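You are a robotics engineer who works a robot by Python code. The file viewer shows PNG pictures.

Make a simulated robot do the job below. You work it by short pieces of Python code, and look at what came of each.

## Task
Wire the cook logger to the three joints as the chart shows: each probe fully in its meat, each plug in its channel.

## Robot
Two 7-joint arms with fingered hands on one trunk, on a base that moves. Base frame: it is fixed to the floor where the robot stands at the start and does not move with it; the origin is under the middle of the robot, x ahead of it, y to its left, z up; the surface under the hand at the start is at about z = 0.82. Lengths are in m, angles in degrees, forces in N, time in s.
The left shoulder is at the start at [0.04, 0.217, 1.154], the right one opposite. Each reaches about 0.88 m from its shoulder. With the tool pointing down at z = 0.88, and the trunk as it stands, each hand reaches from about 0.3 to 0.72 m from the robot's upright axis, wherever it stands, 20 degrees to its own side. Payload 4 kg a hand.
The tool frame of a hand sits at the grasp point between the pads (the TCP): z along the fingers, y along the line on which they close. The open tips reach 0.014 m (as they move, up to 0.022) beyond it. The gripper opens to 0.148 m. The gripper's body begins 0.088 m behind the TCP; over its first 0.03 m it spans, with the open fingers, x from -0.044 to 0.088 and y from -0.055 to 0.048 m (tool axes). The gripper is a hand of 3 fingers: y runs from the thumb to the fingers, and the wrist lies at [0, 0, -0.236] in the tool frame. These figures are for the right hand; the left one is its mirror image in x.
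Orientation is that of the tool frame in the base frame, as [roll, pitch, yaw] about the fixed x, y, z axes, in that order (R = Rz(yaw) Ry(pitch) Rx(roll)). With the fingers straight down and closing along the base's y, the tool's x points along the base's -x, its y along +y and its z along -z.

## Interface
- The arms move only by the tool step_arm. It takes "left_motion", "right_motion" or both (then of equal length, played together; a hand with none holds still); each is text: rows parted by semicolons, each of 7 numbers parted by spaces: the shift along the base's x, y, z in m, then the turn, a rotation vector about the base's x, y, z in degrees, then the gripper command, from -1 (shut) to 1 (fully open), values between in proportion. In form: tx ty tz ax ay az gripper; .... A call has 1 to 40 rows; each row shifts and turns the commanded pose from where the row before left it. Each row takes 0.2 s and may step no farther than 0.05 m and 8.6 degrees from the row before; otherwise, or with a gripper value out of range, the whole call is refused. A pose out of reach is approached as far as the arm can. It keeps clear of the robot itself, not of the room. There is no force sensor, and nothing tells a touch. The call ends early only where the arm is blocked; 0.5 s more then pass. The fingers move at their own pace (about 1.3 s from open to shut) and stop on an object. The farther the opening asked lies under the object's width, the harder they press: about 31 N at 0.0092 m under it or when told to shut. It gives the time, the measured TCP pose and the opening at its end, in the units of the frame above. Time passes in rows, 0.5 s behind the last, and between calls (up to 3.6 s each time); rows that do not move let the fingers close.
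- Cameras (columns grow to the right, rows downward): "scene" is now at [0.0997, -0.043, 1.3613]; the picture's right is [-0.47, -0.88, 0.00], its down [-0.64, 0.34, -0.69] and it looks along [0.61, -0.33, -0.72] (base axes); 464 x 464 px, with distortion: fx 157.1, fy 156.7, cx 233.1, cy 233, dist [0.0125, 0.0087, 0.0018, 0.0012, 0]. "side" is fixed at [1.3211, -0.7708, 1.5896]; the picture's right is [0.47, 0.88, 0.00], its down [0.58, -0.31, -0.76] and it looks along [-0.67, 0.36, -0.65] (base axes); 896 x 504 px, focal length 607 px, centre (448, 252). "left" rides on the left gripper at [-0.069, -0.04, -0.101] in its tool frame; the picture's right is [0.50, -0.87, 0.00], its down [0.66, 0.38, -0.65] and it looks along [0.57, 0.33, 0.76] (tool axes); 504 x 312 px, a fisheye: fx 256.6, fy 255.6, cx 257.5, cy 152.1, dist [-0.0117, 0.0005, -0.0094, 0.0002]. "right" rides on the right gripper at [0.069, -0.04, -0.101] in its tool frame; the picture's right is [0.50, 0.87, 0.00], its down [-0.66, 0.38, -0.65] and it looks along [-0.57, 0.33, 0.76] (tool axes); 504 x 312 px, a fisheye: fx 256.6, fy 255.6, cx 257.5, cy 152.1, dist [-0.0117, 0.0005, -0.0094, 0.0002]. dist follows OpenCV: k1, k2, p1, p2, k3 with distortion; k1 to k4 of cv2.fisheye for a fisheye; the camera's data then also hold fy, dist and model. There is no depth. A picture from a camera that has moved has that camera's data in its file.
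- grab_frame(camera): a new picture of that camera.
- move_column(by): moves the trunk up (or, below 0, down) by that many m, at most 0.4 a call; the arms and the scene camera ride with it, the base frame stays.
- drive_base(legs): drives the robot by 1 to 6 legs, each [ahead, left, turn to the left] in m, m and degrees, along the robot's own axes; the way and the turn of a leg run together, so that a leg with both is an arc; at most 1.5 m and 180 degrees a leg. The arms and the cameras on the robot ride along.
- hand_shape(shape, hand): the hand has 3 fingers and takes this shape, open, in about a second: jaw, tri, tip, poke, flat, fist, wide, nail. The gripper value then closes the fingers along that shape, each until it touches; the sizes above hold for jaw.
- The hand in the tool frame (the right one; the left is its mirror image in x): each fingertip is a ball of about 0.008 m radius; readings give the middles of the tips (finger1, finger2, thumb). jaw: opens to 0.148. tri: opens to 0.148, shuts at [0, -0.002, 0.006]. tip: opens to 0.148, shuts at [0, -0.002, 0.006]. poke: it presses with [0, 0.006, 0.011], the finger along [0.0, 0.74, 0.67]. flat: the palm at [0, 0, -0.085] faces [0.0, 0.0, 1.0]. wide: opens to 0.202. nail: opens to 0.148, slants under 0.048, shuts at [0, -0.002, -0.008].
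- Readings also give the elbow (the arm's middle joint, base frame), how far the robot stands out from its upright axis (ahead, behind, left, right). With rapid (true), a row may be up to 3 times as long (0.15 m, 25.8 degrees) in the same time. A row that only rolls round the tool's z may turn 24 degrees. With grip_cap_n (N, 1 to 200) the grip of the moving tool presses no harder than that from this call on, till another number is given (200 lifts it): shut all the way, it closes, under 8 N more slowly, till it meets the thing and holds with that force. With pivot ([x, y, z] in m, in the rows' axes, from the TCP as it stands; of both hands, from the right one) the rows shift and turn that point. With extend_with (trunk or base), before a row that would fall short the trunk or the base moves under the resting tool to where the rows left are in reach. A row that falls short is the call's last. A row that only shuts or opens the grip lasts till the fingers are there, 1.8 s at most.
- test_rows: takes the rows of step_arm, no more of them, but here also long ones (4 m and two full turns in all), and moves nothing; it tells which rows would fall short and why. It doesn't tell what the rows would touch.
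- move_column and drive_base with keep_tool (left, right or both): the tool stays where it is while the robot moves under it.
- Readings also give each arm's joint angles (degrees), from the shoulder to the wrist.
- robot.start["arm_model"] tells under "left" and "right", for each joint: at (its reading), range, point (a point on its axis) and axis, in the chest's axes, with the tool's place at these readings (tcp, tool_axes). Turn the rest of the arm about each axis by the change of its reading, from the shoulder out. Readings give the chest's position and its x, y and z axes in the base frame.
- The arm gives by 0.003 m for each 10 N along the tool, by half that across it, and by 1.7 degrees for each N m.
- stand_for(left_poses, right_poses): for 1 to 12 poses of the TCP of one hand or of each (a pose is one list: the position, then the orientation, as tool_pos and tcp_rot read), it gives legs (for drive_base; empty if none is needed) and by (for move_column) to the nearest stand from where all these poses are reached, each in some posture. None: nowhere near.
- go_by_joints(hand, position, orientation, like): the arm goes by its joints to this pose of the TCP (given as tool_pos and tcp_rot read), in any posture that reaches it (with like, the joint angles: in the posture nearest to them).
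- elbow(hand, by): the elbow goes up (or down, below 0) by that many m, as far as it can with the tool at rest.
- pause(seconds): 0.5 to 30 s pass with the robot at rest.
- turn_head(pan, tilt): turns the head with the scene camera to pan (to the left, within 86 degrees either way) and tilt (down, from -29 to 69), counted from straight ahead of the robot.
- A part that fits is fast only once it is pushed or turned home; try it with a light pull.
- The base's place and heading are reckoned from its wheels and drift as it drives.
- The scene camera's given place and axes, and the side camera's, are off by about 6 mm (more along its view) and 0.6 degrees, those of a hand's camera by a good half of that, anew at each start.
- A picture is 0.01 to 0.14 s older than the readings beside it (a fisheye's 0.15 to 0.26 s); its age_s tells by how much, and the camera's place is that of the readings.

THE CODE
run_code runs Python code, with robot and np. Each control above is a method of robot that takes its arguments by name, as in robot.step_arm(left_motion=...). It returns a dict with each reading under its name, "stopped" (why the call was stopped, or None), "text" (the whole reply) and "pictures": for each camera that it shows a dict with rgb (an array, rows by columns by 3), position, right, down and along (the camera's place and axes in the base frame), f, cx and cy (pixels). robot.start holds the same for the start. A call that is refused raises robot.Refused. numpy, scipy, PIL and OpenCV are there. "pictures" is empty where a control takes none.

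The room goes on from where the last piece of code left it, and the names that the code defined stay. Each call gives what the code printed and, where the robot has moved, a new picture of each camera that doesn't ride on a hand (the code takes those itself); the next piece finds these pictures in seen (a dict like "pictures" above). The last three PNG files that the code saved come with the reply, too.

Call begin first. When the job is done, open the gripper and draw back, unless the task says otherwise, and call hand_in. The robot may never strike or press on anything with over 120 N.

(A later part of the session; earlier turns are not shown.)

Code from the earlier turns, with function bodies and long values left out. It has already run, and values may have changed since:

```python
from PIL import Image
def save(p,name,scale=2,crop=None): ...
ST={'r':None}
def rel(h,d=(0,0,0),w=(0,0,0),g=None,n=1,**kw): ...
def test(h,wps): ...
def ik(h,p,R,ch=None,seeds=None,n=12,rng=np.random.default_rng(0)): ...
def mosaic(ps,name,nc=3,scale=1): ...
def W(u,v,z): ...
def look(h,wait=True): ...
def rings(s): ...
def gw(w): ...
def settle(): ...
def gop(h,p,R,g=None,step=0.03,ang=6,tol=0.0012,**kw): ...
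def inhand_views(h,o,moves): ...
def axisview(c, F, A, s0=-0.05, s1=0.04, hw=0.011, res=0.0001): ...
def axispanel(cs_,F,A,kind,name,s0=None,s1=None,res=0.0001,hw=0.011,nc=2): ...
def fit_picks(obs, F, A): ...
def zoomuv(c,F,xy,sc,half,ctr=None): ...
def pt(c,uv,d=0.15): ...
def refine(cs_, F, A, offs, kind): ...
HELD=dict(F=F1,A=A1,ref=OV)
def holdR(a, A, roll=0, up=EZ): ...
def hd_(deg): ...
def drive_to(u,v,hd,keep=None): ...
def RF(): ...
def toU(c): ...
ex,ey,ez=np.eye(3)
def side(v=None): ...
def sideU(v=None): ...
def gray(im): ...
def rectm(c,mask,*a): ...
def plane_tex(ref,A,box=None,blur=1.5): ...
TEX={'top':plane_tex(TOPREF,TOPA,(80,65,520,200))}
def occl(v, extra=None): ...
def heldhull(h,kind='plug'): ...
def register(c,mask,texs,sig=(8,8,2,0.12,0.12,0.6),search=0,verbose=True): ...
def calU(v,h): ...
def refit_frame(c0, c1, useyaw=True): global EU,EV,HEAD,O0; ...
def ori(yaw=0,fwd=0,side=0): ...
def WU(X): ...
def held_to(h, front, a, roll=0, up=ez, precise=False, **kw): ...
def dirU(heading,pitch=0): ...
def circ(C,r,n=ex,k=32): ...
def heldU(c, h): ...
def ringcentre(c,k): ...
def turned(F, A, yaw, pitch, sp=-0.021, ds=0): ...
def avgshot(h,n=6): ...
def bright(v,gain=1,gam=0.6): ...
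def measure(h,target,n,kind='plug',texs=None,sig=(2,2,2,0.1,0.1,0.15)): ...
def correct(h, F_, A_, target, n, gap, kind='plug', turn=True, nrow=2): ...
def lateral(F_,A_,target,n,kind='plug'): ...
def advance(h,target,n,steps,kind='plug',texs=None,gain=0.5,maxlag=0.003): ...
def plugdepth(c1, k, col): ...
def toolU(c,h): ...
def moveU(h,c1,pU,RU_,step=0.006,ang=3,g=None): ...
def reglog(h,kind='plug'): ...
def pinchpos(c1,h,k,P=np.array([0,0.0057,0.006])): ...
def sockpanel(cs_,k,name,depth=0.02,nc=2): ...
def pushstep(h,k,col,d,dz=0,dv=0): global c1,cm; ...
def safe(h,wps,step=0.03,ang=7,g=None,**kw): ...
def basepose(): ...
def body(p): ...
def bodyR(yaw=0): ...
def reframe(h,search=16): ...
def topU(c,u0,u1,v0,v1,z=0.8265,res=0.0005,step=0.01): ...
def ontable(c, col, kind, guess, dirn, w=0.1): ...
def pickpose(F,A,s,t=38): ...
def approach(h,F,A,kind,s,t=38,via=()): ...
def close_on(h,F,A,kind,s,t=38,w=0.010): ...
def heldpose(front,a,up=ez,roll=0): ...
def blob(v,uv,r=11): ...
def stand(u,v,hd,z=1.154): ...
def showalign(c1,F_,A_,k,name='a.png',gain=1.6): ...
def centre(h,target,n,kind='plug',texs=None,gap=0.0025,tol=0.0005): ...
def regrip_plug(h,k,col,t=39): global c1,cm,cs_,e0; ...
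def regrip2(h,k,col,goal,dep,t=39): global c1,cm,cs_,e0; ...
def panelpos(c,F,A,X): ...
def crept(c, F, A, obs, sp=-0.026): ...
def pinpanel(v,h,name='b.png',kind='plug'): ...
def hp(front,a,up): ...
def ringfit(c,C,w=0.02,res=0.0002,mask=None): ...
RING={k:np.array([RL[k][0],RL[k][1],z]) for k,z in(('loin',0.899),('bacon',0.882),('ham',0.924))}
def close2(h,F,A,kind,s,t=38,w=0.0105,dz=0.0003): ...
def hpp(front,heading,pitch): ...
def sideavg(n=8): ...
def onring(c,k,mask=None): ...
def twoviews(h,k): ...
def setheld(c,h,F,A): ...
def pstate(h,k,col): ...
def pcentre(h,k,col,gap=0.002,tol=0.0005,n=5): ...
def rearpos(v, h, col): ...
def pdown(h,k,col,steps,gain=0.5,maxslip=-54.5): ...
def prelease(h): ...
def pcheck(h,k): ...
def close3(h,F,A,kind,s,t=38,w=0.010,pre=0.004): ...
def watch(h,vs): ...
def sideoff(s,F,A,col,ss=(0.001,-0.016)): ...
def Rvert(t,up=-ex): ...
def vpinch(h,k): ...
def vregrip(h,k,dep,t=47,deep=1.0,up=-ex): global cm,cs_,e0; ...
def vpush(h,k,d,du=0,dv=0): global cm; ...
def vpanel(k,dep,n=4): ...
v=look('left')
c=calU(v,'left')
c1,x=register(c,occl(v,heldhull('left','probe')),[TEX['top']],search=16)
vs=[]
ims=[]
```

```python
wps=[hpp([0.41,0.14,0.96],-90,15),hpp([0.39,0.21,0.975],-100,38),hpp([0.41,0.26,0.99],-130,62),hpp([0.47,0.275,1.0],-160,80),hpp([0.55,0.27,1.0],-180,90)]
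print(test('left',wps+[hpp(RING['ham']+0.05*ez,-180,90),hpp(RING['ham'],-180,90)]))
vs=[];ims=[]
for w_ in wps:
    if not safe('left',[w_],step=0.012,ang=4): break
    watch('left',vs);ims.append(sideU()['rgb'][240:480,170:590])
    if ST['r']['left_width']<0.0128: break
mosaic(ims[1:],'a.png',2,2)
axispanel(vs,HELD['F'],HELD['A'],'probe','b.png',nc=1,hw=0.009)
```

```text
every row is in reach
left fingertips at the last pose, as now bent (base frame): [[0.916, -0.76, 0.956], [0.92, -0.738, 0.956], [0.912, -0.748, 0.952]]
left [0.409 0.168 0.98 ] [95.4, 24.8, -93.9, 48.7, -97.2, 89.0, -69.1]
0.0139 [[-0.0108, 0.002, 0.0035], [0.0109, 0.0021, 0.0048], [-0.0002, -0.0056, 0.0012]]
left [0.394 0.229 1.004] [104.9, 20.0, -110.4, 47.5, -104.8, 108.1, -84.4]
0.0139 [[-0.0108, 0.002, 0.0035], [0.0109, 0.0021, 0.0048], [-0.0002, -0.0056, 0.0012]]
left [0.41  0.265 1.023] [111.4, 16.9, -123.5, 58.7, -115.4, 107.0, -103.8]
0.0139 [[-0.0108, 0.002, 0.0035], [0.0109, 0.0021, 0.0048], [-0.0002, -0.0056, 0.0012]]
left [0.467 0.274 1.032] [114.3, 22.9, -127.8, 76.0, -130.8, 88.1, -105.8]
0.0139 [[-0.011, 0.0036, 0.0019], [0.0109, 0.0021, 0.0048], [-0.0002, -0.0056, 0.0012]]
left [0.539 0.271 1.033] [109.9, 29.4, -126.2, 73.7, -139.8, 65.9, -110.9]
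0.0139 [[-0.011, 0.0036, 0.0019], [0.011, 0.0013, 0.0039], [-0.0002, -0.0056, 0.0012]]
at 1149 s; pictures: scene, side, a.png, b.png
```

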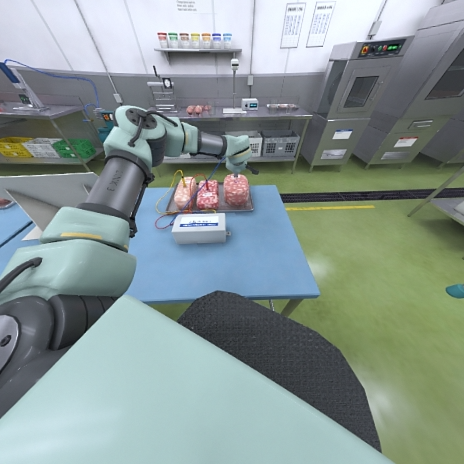

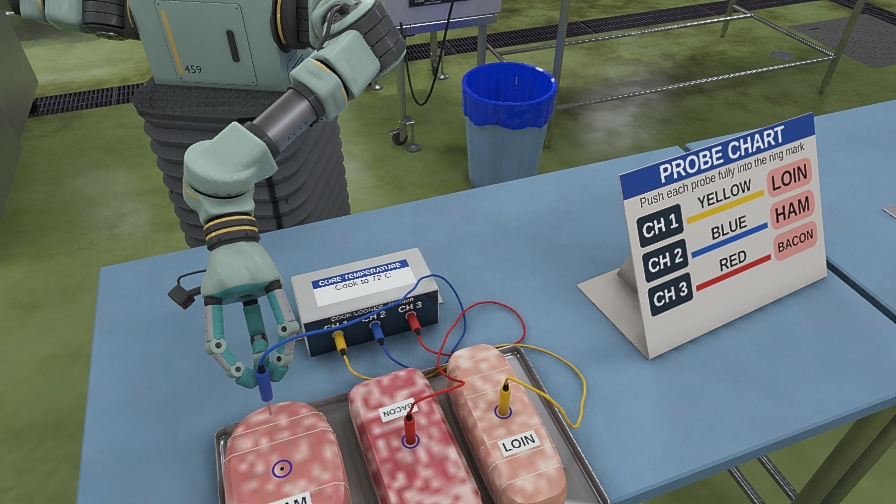

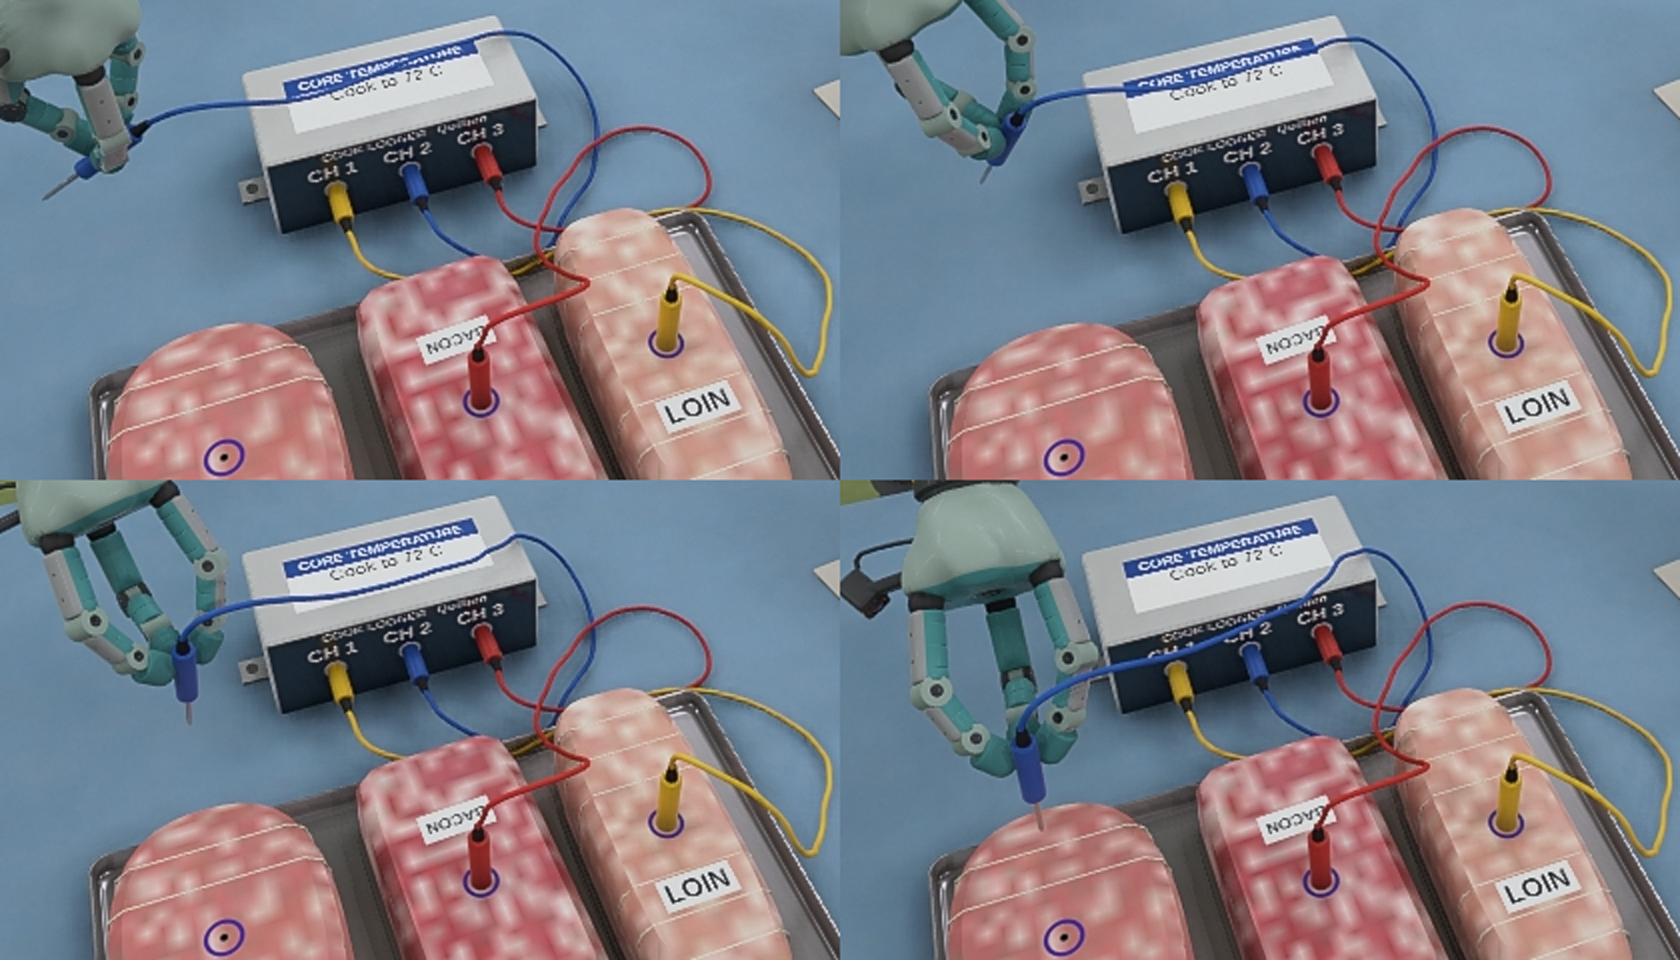

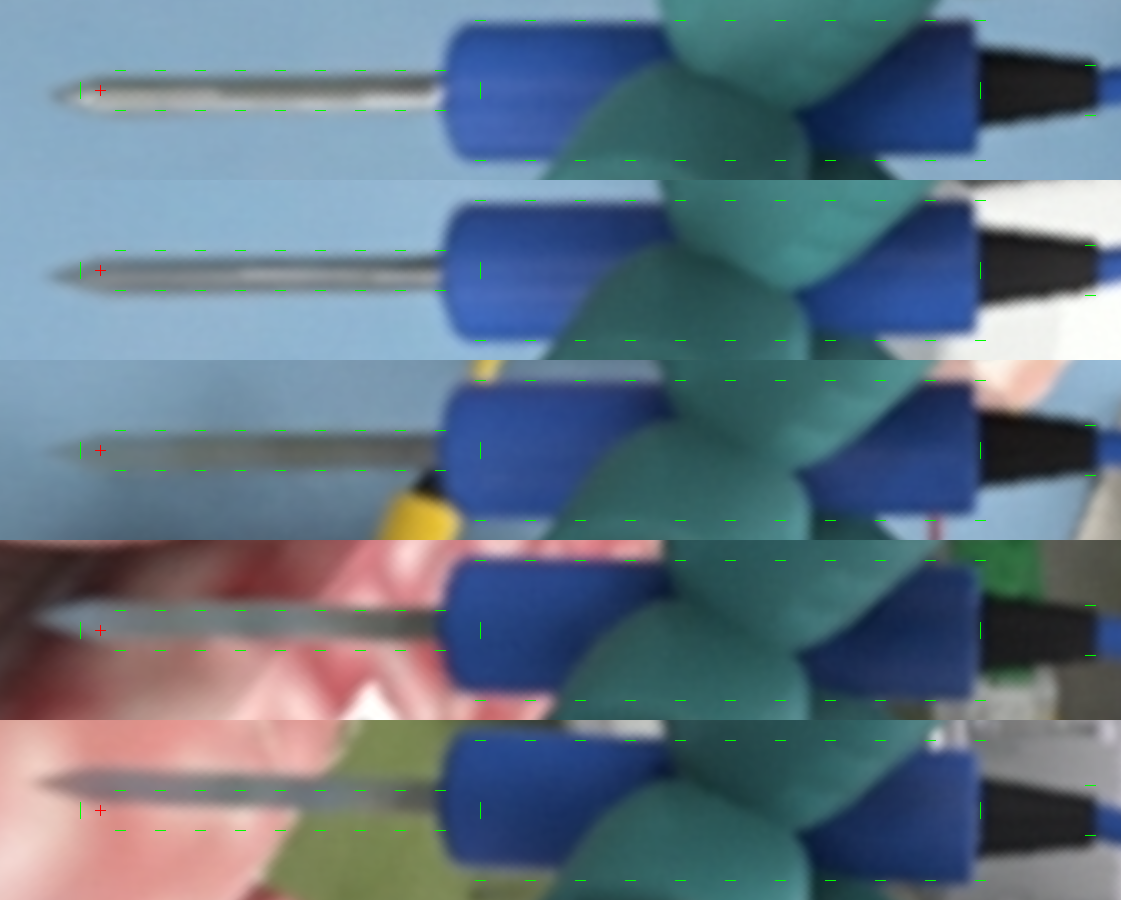

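```python
Fr,Ar=crept(vs[-1],HELD['F'],HELD['A'],[(0.040,4.3,-2.75),(0.001,0.6,-1.2),(-0.05,0.1,0.75)],sp=-0.032);HELD['F'],HELD['A']=Fr,Ar
print(safe('left',[hpp(RING['ham']+np.array([-0.015,0.003,0.062]),-180,90)],step=0.008,ang=2))
gop('left',*hpp(RING['ham']+0.052*ez,-180,90),step=0.006)
c,s,v=twoviews('left','ham');F_,A_=heldU(c,'left');print((F_-RING['ham'])*1000,A_,ST['r']['left_width'])
axispanel([c,s],F_,A_,'probe','b.png',nc=1,hw=0.016,s1=0.065);save(s,'a.png',2.5,(170,240,600,500))
```

```text
yaw,pitch,ds,dx,dup [-4.26  3.16 -0.11  0.08 -0.01] [-0.  -0.5  0.   1.2 -0.1 -0.7 -1.4  1.1 -0.1  0.3 -0. ]
left [0.575 0.269 1.015] [105.2, 27.0, -126.5, 64.5, -141.3, 59.0, -114.1]
True
left uvz [ 590.6  267.2 1006.5] err [ 1.1 -0.1 -0.5] ang 0.40 w 0.0108 j [102.6, 25.3, -125.5, 58.3, -139.2, 56.1, -116.4]
ring off [-1.1 -0.   0. ] r 10.57
[ 2.2937 -0.1423 51.5156] [ 0.0038 -0.0016 -1.    ] 0.0108
at 1152 s; pictures: scene, side, b.png, a.png
```

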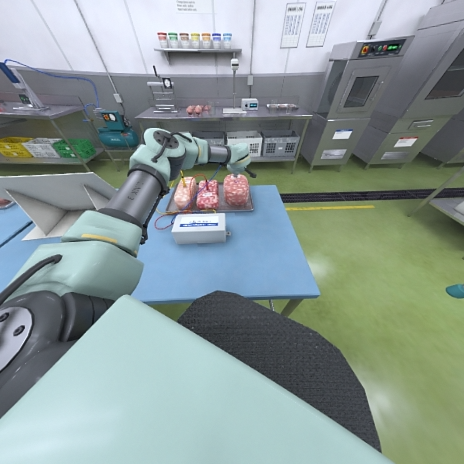

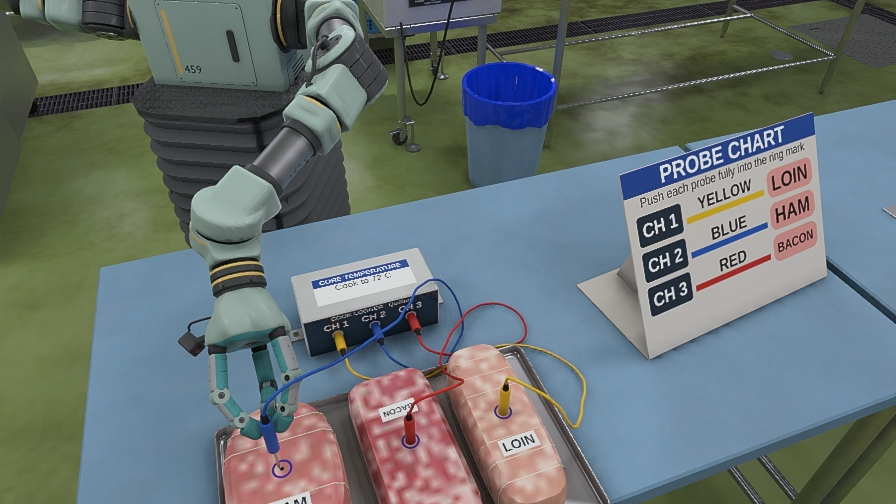

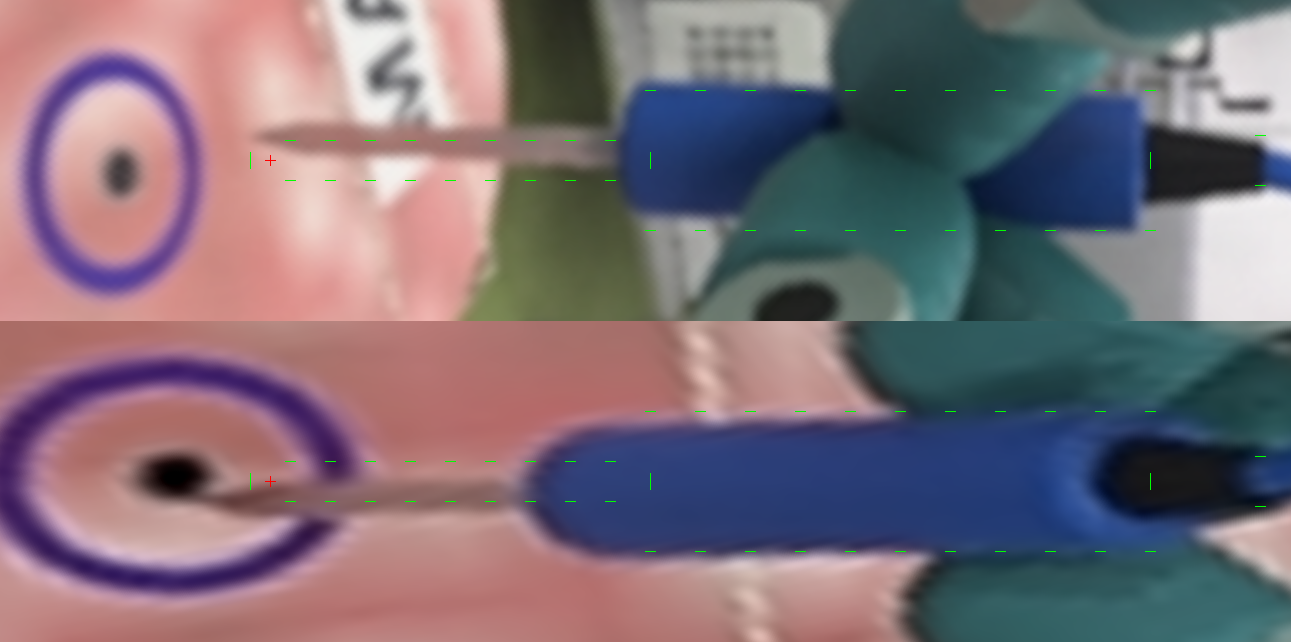

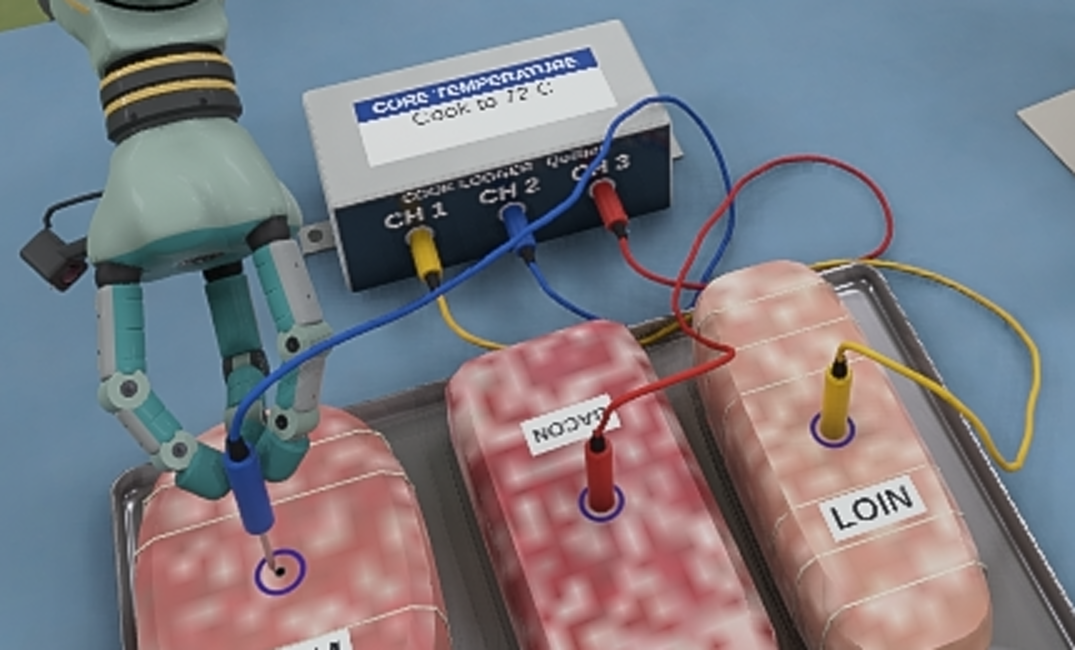

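```python
def autoaxis(c,s,F,A,col):
    offs=[[],[]]
    for i,cam,segs in[(0,c,[(0.000,-0.008),(-0.0445,-0.0485)]),(1,s,[(0.002,-0.012),(-0.026,-0.040)])]:
        for ss in segs:
            t,r_,e=sideoff(cam,F,A,col,ss);offs[i].append(((ss[0]+ss[1])/2,t*1000,None))
    print([[round(o[1],2) for o in L] for L in offs]);return refine([c,s],F,A,offs,'probe')
Fa,Aa=autoaxis(c,s,F_,A_,'blue')
offs=[[(0.036,-2.3,None),(0.010,-1.45,None),(-0.004,-1.0,None),(-0.055,0.55,0.5)],[(0.036,1.8,None),(0.018,1.3,None),(-0.004,0.85,None),(-0.052,-0.3,None)]]
F2,A2=refine([c,s],F_,A_,offs,'probe')
print('auto tip',(Fa+0.04*Aa-RING['ham'])*1000,'hand tip',(F2+0.04*A2-RING['ham'])*1000,np.degrees(A2))
bias=(F2+0.04*A2)-(Fa+0.04*Aa);bias[2]=0
setheld(c,'left',F2,A2)
correct('left',F2,A2,RING['ham'],ez,0.004,kind='probe',nrow=2)
ok=False
for i in range(3):
    c,s,v=twoviews('left','ham');F_,A_=heldU(c,'left');Fa,Aa=autoaxis(c,s,F_,A_,'blue');e=Fa+0.04*Aa+0.7*bias-RING['ham'];print('tip',(e*1000).round(2),np.degrees(Aa[:2]).round(1),ST['r']['left_width'])
    if np.linalg.norm(e[:2])>0.008: break
    if np.linalg.norm(e[:2])<0.0009:
        rel('left',RF()@np.array([-0.7*e[0],-0.7*e[1],-(e[2]+0.004)]),n=3);rel('left',(0,0,-0.008),n=3);settle();ok=True;break
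    rel('left',RF()@np.array([-0.9*e[0],-0.9*e[1],-(e[2]-0.003)*0.8]),n=2);settle()
c0,s0=c,s;Fp,Ap=Fa,Aa
c,s,v=twoviews('left','ham');F_,A_=heldU(c,'left');print(ok,(F_+0.04*A_-RING['ham'])*1000,ST['r']['left_width'],ST['r']['left_fingertips'])
axispanel([c0,s0],Fp,Ap,'probe','a.png',nc=1,hw=0.016,s1=0.065);axispanel([c,s],F_,A_,'probe','b.png',nc=1,hw=0.016,s1=0.065)
```

```text
[[np.float64(-1.19), np.float64(0.14)], [np.float64(0.72), np.float64(0.14)]]
resid [0. 0. 0. 0.]
resid [0.06 0.04 0.07 0.   0.   0.04 0.03 0.05 0.02 0.  ]
auto tip [ 5.6273 -1.4882 11.637 ] hand tip [ 4.5553 -1.8573 11.057 ] [  1.9064  -1.2583 -57.2502]
held [-0.0043 -0.0192  0.0274] [-0.1135 -0.8051  0.5822]
ring off [-1.7 -0.9  0. ] r 10.69
[[np.float64(0.7), np.float64(2.65)], [np.float64(4.78), np.float64(4.02)]]
resid [0. 0. 0. 0.]
tip [-12.61  -8.2    3.61] [ 3.2 -1.2] 0.0095
ring off [-1.7 -0.9  0. ] r 10.70
False [-0.87   -0.5707  4.1436] 0.0095 [[-0.012, 0.0054, 0.0058], [0.0116, 0.006, 0.0064], [0.0, -0.0132, 0.006]]
at 1153 s; pictures: scene, side, a.png, b.png
```

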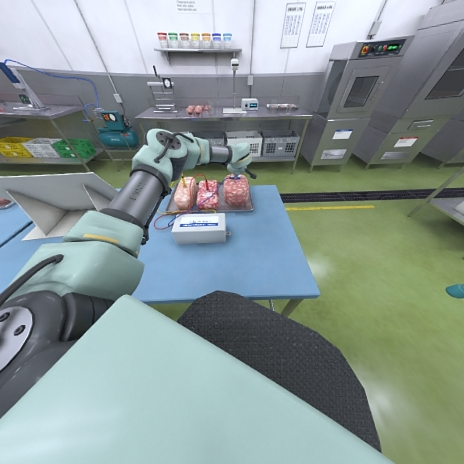

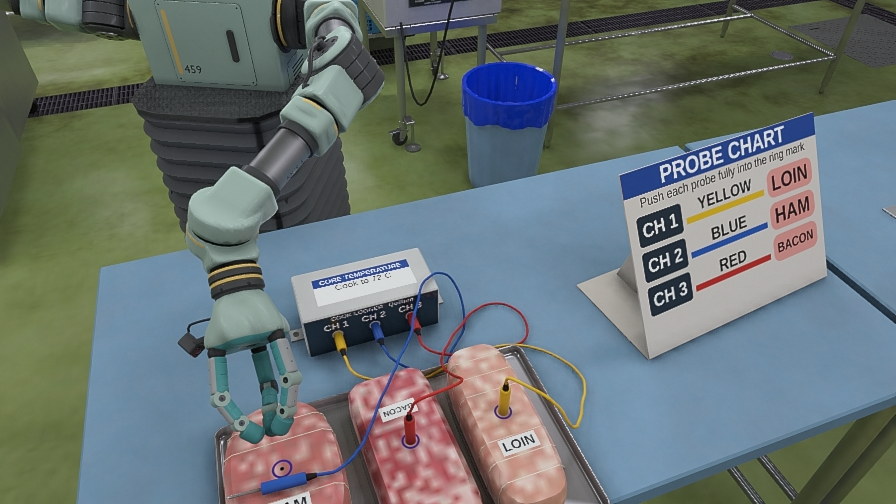

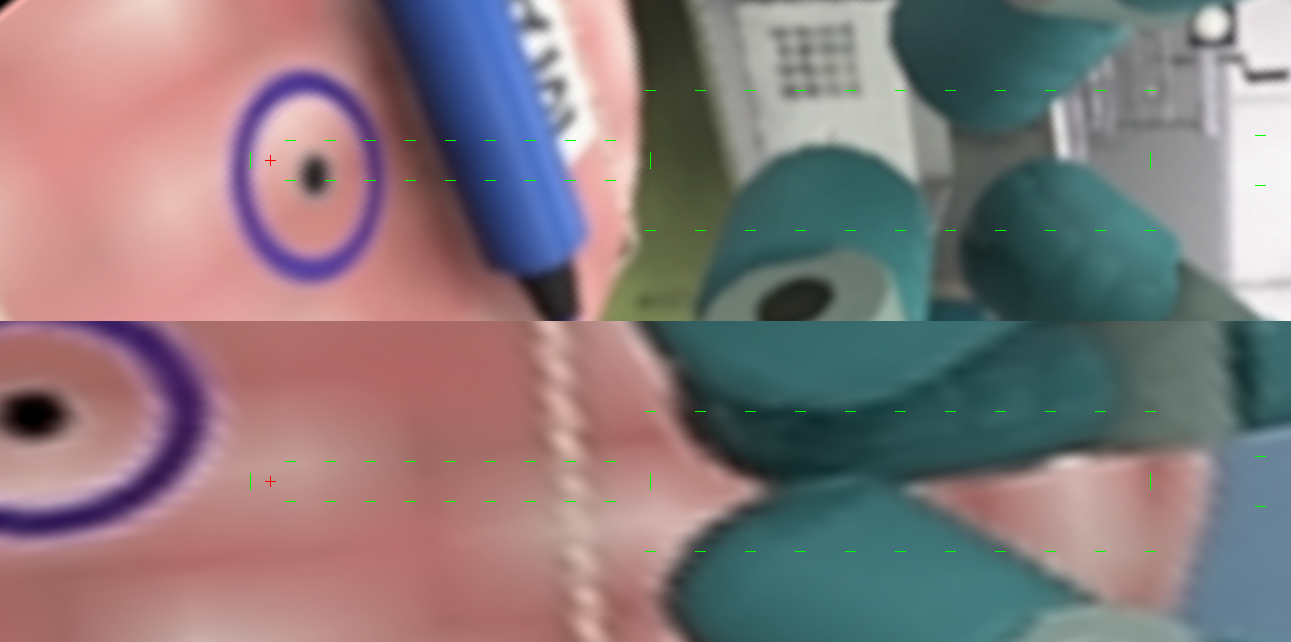

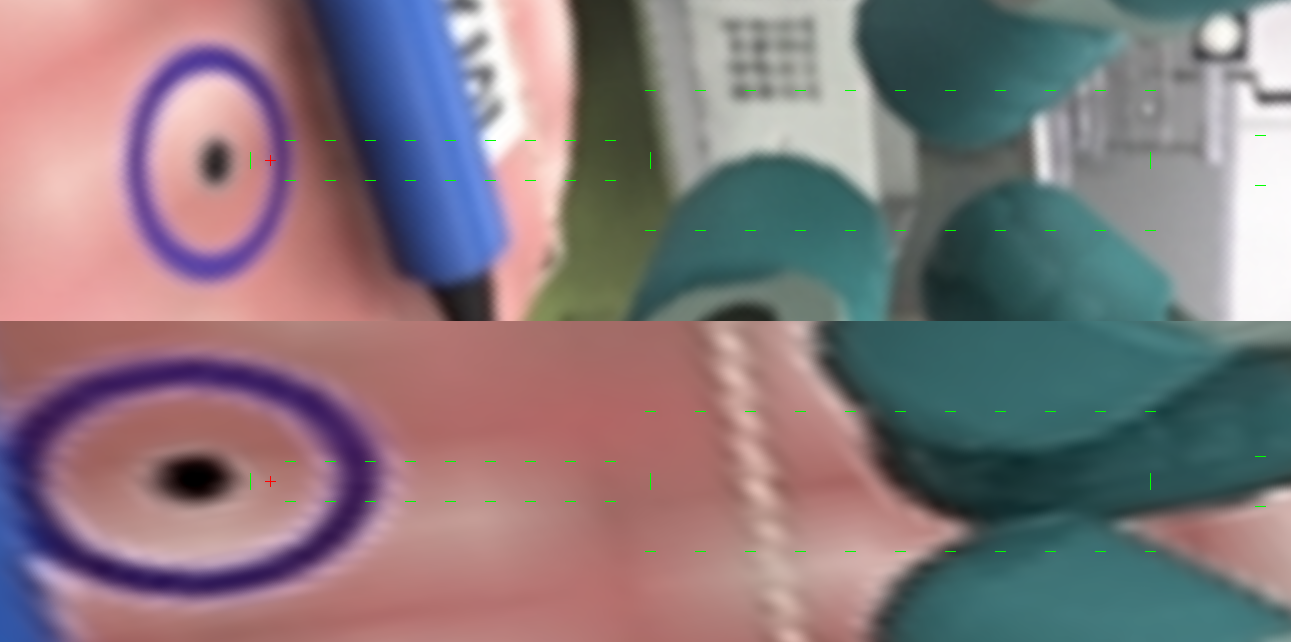

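```python
HELD['hand']=None
rel('left',RF()@np.array([0.0,0.0,0.05]),n=4);rel('left',g=gw(0.06));v=look('left');c=calU(avgshot('left',3),'left');s=sideavg()
save(c,'a.png',2)
im1=topU(c,0.52,0.72,0.16,0.40,z=0.9305,res=0.0004,step=0.01);im2=topU(s,0.52,0.72,0.16,0.40,z=0.9305,res=0.0004,step=0.01)
Image.fromarray(np.hstack([im1,im2])).save('b.png')
def Rnat(a,tilt):
    # tool x along the needle, hand above, wrist leaning toward the robot by tilt
    a=np.array(a,float);n=np.cross(ez,a);n*=np.sign(n[0]);t=np.radians(tilt);z=np.sin(t)*n-np.cos(t)*ez;return np.array([a,np.cross(z,a),z]).T
def Rins(bearing=0):
    z=dirU(bearing);return np.array([-ez,np.cross(z,-ez),z]).T
for st in[(-0.268,0.20,-60),(-0.268,0.22,-70)]:
    ch=stand(*st);print(st)
    for t in(8,12,16): print(' pick',t,ik('left',W(0.625,0.275,0.938),RF()@Rnat(-ey,t),ch=ch,seeds=[[85,70,-95,45,-120,110,0]]))
    for b in(0,20,-20): print(' ins',b,ik('left',W(0.6,0.266,1.0),RF()@Rins(b),ch=ch,n=10)[:3])
```

```text
(-0.268, 0.2, -60)
 pick 8 [(np.float64(1.2), 9, array([  94.,   65.,  -95.,   11., -120.,  100.,  -25.]), array([ 0.638, -0.71 ,  1.163]))]
 pick 12 [(np.float64(0.0), 33, array([  97.,   75.,  -97.,   35., -122.,   96.,   -9.]), array([ 0.64 , -0.644,  1.162]))]
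 pick 16 [(np.float64(0.0), 38, array([  94.,   80.,  -92.,   46., -126.,   93.,   -1.]), array([ 0.636, -0.613,  1.156]))]
 ins 0 [(np.float64(0.0), 39, array([  24.,   98.,  -64.,  105.,   10.,  -89., -112.]), array([ 0.61 , -0.526,  1.179])), (np.float64(0.0), 39, array([  30.,   98.,  -69.,  105.,    9.,  -88., -114.]), array([ 0.609, -0.523,  1.175])), (np.float64(0.0), 39, array([ 24.,  17.,  64., 105.,  19., -49.,  83.]), array([ 0.459, -0.758,  0.847]))]
 ins 20 [(np.float64(0.0), 45, array([   6.,   83.,  -27.,   99.,   27., -113., -124.]), array([ 0.618, -0.556,  1.096])), (np.float64(0.0), 41, array([ 25.,  18.,  50.,  99., -31., -50., 128.]), array([ 0.461, -0.77 ,  0.852])), (np.float64(0.0), 39, array([ 23.,  20.,  47.,  99., -30., -53., 133.]), array([ 0.466, -0.754,  0.85 ]))]
 ins -20 [(np.float64(0.0), 44, array([-12.,  38.,  54., 100.,  40., -35., 104.]), array([ 0.484, -0.54 ,  0.881])), (np.float64(0.0), 44, array([ -2.,  33.,  59., 100.,  50., -43.,  88.]), array([ 0.479, -0.589,  0.859])), (np.float64(0.0), 41, array([ 12., 106., -67., 100., 120.,  72.,  50.]), array([ 0.602, -0.523,  1.224]))]
(-0.268, 0.22, -70)
 pick 8 [(np.float64(0.0), 26, array([  98.,   84.,  -94.,   28., -128.,  103.,  -18.]), array([ 0.648, -0.672,  1.159]))]
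 pick 12 [(np.float64(0.0), 35, array([  54.,   90.,  -48.,   42., -129.,   99.,   -8.]), array([ 0.644, -0.634,  1.153]))]
 pick 16 [(np.float64(0.0), 44, array([  54.,   95.,  -58.,   52., -120.,   89.,    2.]), array([ 0.639, -0.608,  1.167]))]
 ins 0 [(np.float64(0.0), 37, array([ 56.,  20., 100., 107.,  41., -67.,  31.]), array([ 0.495, -0.921,  0.963])), (np.float64(0.0), 37, array([ 16.,  22.,  74., 107.,  21., -50.,  88.]), array([ 0.464, -0.748,  0.839])), (np.float64(0.0), 37, array([ 21.,  21.,  77., 107.,  24., -51.,  80.]), array([ 0.463, -0.774,  0.845]))]
 ins 20 [(np.float64(0.0), 42, array([ 23.,  20.,  64., 102., -26., -47., 119.]), array([ 0.46 , -0.796,  0.85 ])), (np.float64(0.0), 42, array([ -6.,  39.,  43., 102., 119.,  80., -56.]), array([ 0.519, -0.627,  0.88 ])), (np.float64(0.0), 42, array([   1.,  102.,  -48.,  102.,   46., -115.,  -95.]), array([ 0.638, -0.623,  1.203]))]
 ins -20 [(np.float64(0.0), 43, array([ 12.,  28.,  85., 101.,  62., -65.,  67.]), array([ 0.487, -0.711,  0.849])), (np.float64(0.0), 43, array([  8.,  28.,  83., 101.,  61., -61.,  70.]), array([ 0.484, -0.688,  0.846])), (np.float64(0.0), 40, array([  55.,   32.,  107.,  101.,   60., -103.,   41.]), array([ 0.547, -0.869,  0.973]))]
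at 1156 s; pictures: scene, side, a.png, b.png
```

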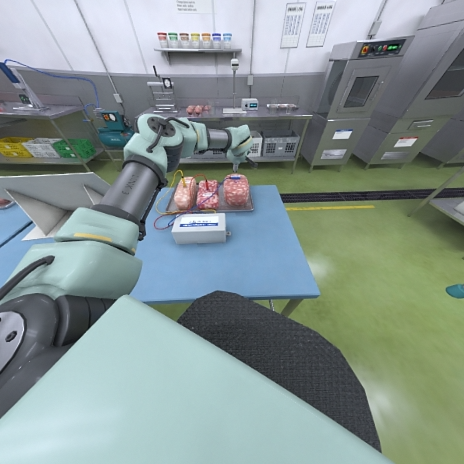

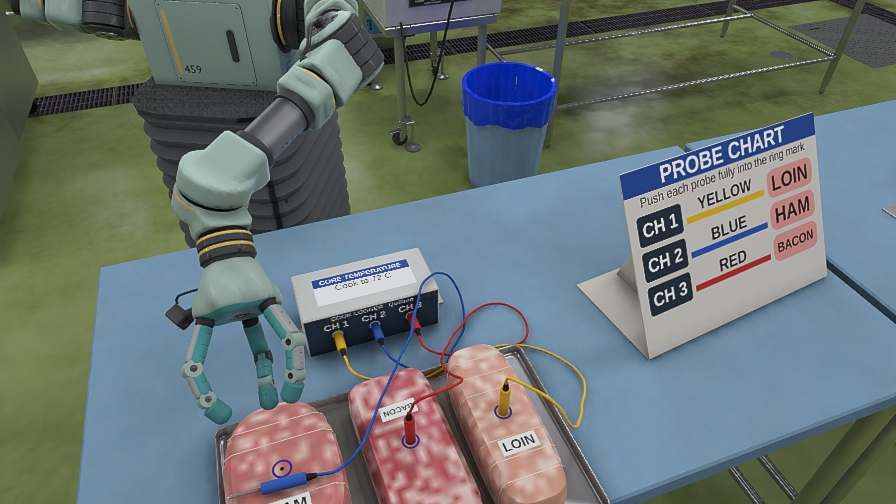

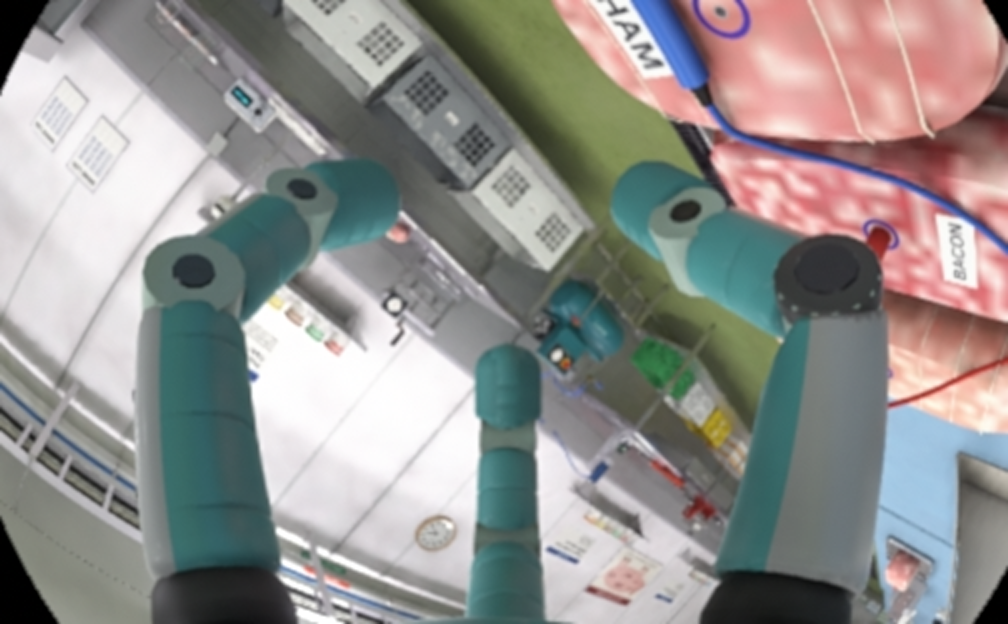

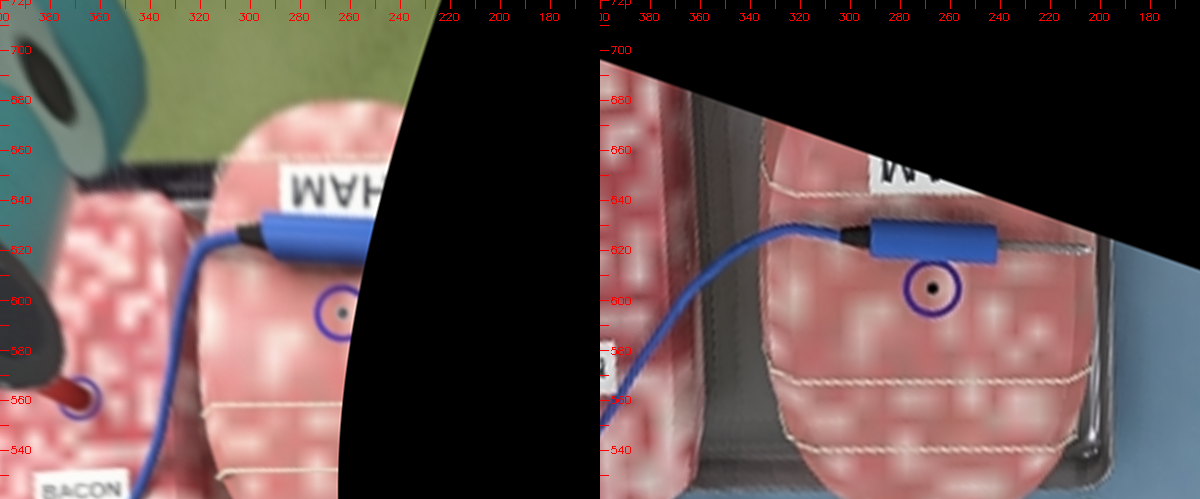

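```python
import inspect
from PIL import Image
vs={c:robot.grab_frame(camera=c)['pictures'][c] for c in ['side','scene','left']}
Image.fromarray(vs['side']['rgb']).resize((1792,1008),Image.LANCZOS).save('a.png')
Image.fromarray(vs['scene']['rgb']).resize((928,928),Image.LANCZOS).save('b.png')
Image.fromarray(vs['left']['rgb']).resize((1512,936),Image.LANCZOS).save('c.png')
print(ST['r']['text'])
```

```text
clock: 1156.2
left_tool_pos: [0.9124, -0.7495, 1.0513]
left_tcp_rot: [126.1, -6.4, 79.5]
left_width: 0.0595
left_shape: jaw
left_fingertips: [[-0.0331, 0.0188, 0.0061], [0.033, 0.0194, 0.0067], [0.0, -0.0379, 0.0064]]
left_joint angles: [106.8, 24.5, -125.1, 56.4, -131.6, 59.3, -126.4]
left_elbow: [0.5492, -0.5114, 1.239]
right_tool_pos: [0.16, -1.108, 1.0812]
right_tcp_rot: [-180.0, -0.1, -153.4]
right_width: 0.1468
right_shape: jaw
right_fingertips: [[0.0715, 0.041, 0.0064], [-0.0715, 0.0409, 0.0049], [0.0, -0.0828, 0.0061]]
right_joint angles: [127.1, 68.9, -104.1, 116.9, -114.9, 128.3, 33.2]
right_elbow: [-0.1094, -1.1486, 1.2479]
trunk travel left (down, up): [-0.33, 0.176]
robot x, y, heading: [0.0435, -0.5964, -33.3]
stands out: [0.849, 0.276, 0.424, 0.619]
chest position: [0.0502, -0.6017, 1.159]
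chest axes: [[0.8376, -0.5463, -0.0045], [0.5463, 0.8376, 0.0008], [0.0034, -0.0031, 1.0]]
head pan, tilt: [25.0, 47.9]
at 1156 s; pictures: a.png, b.png, c.png
```

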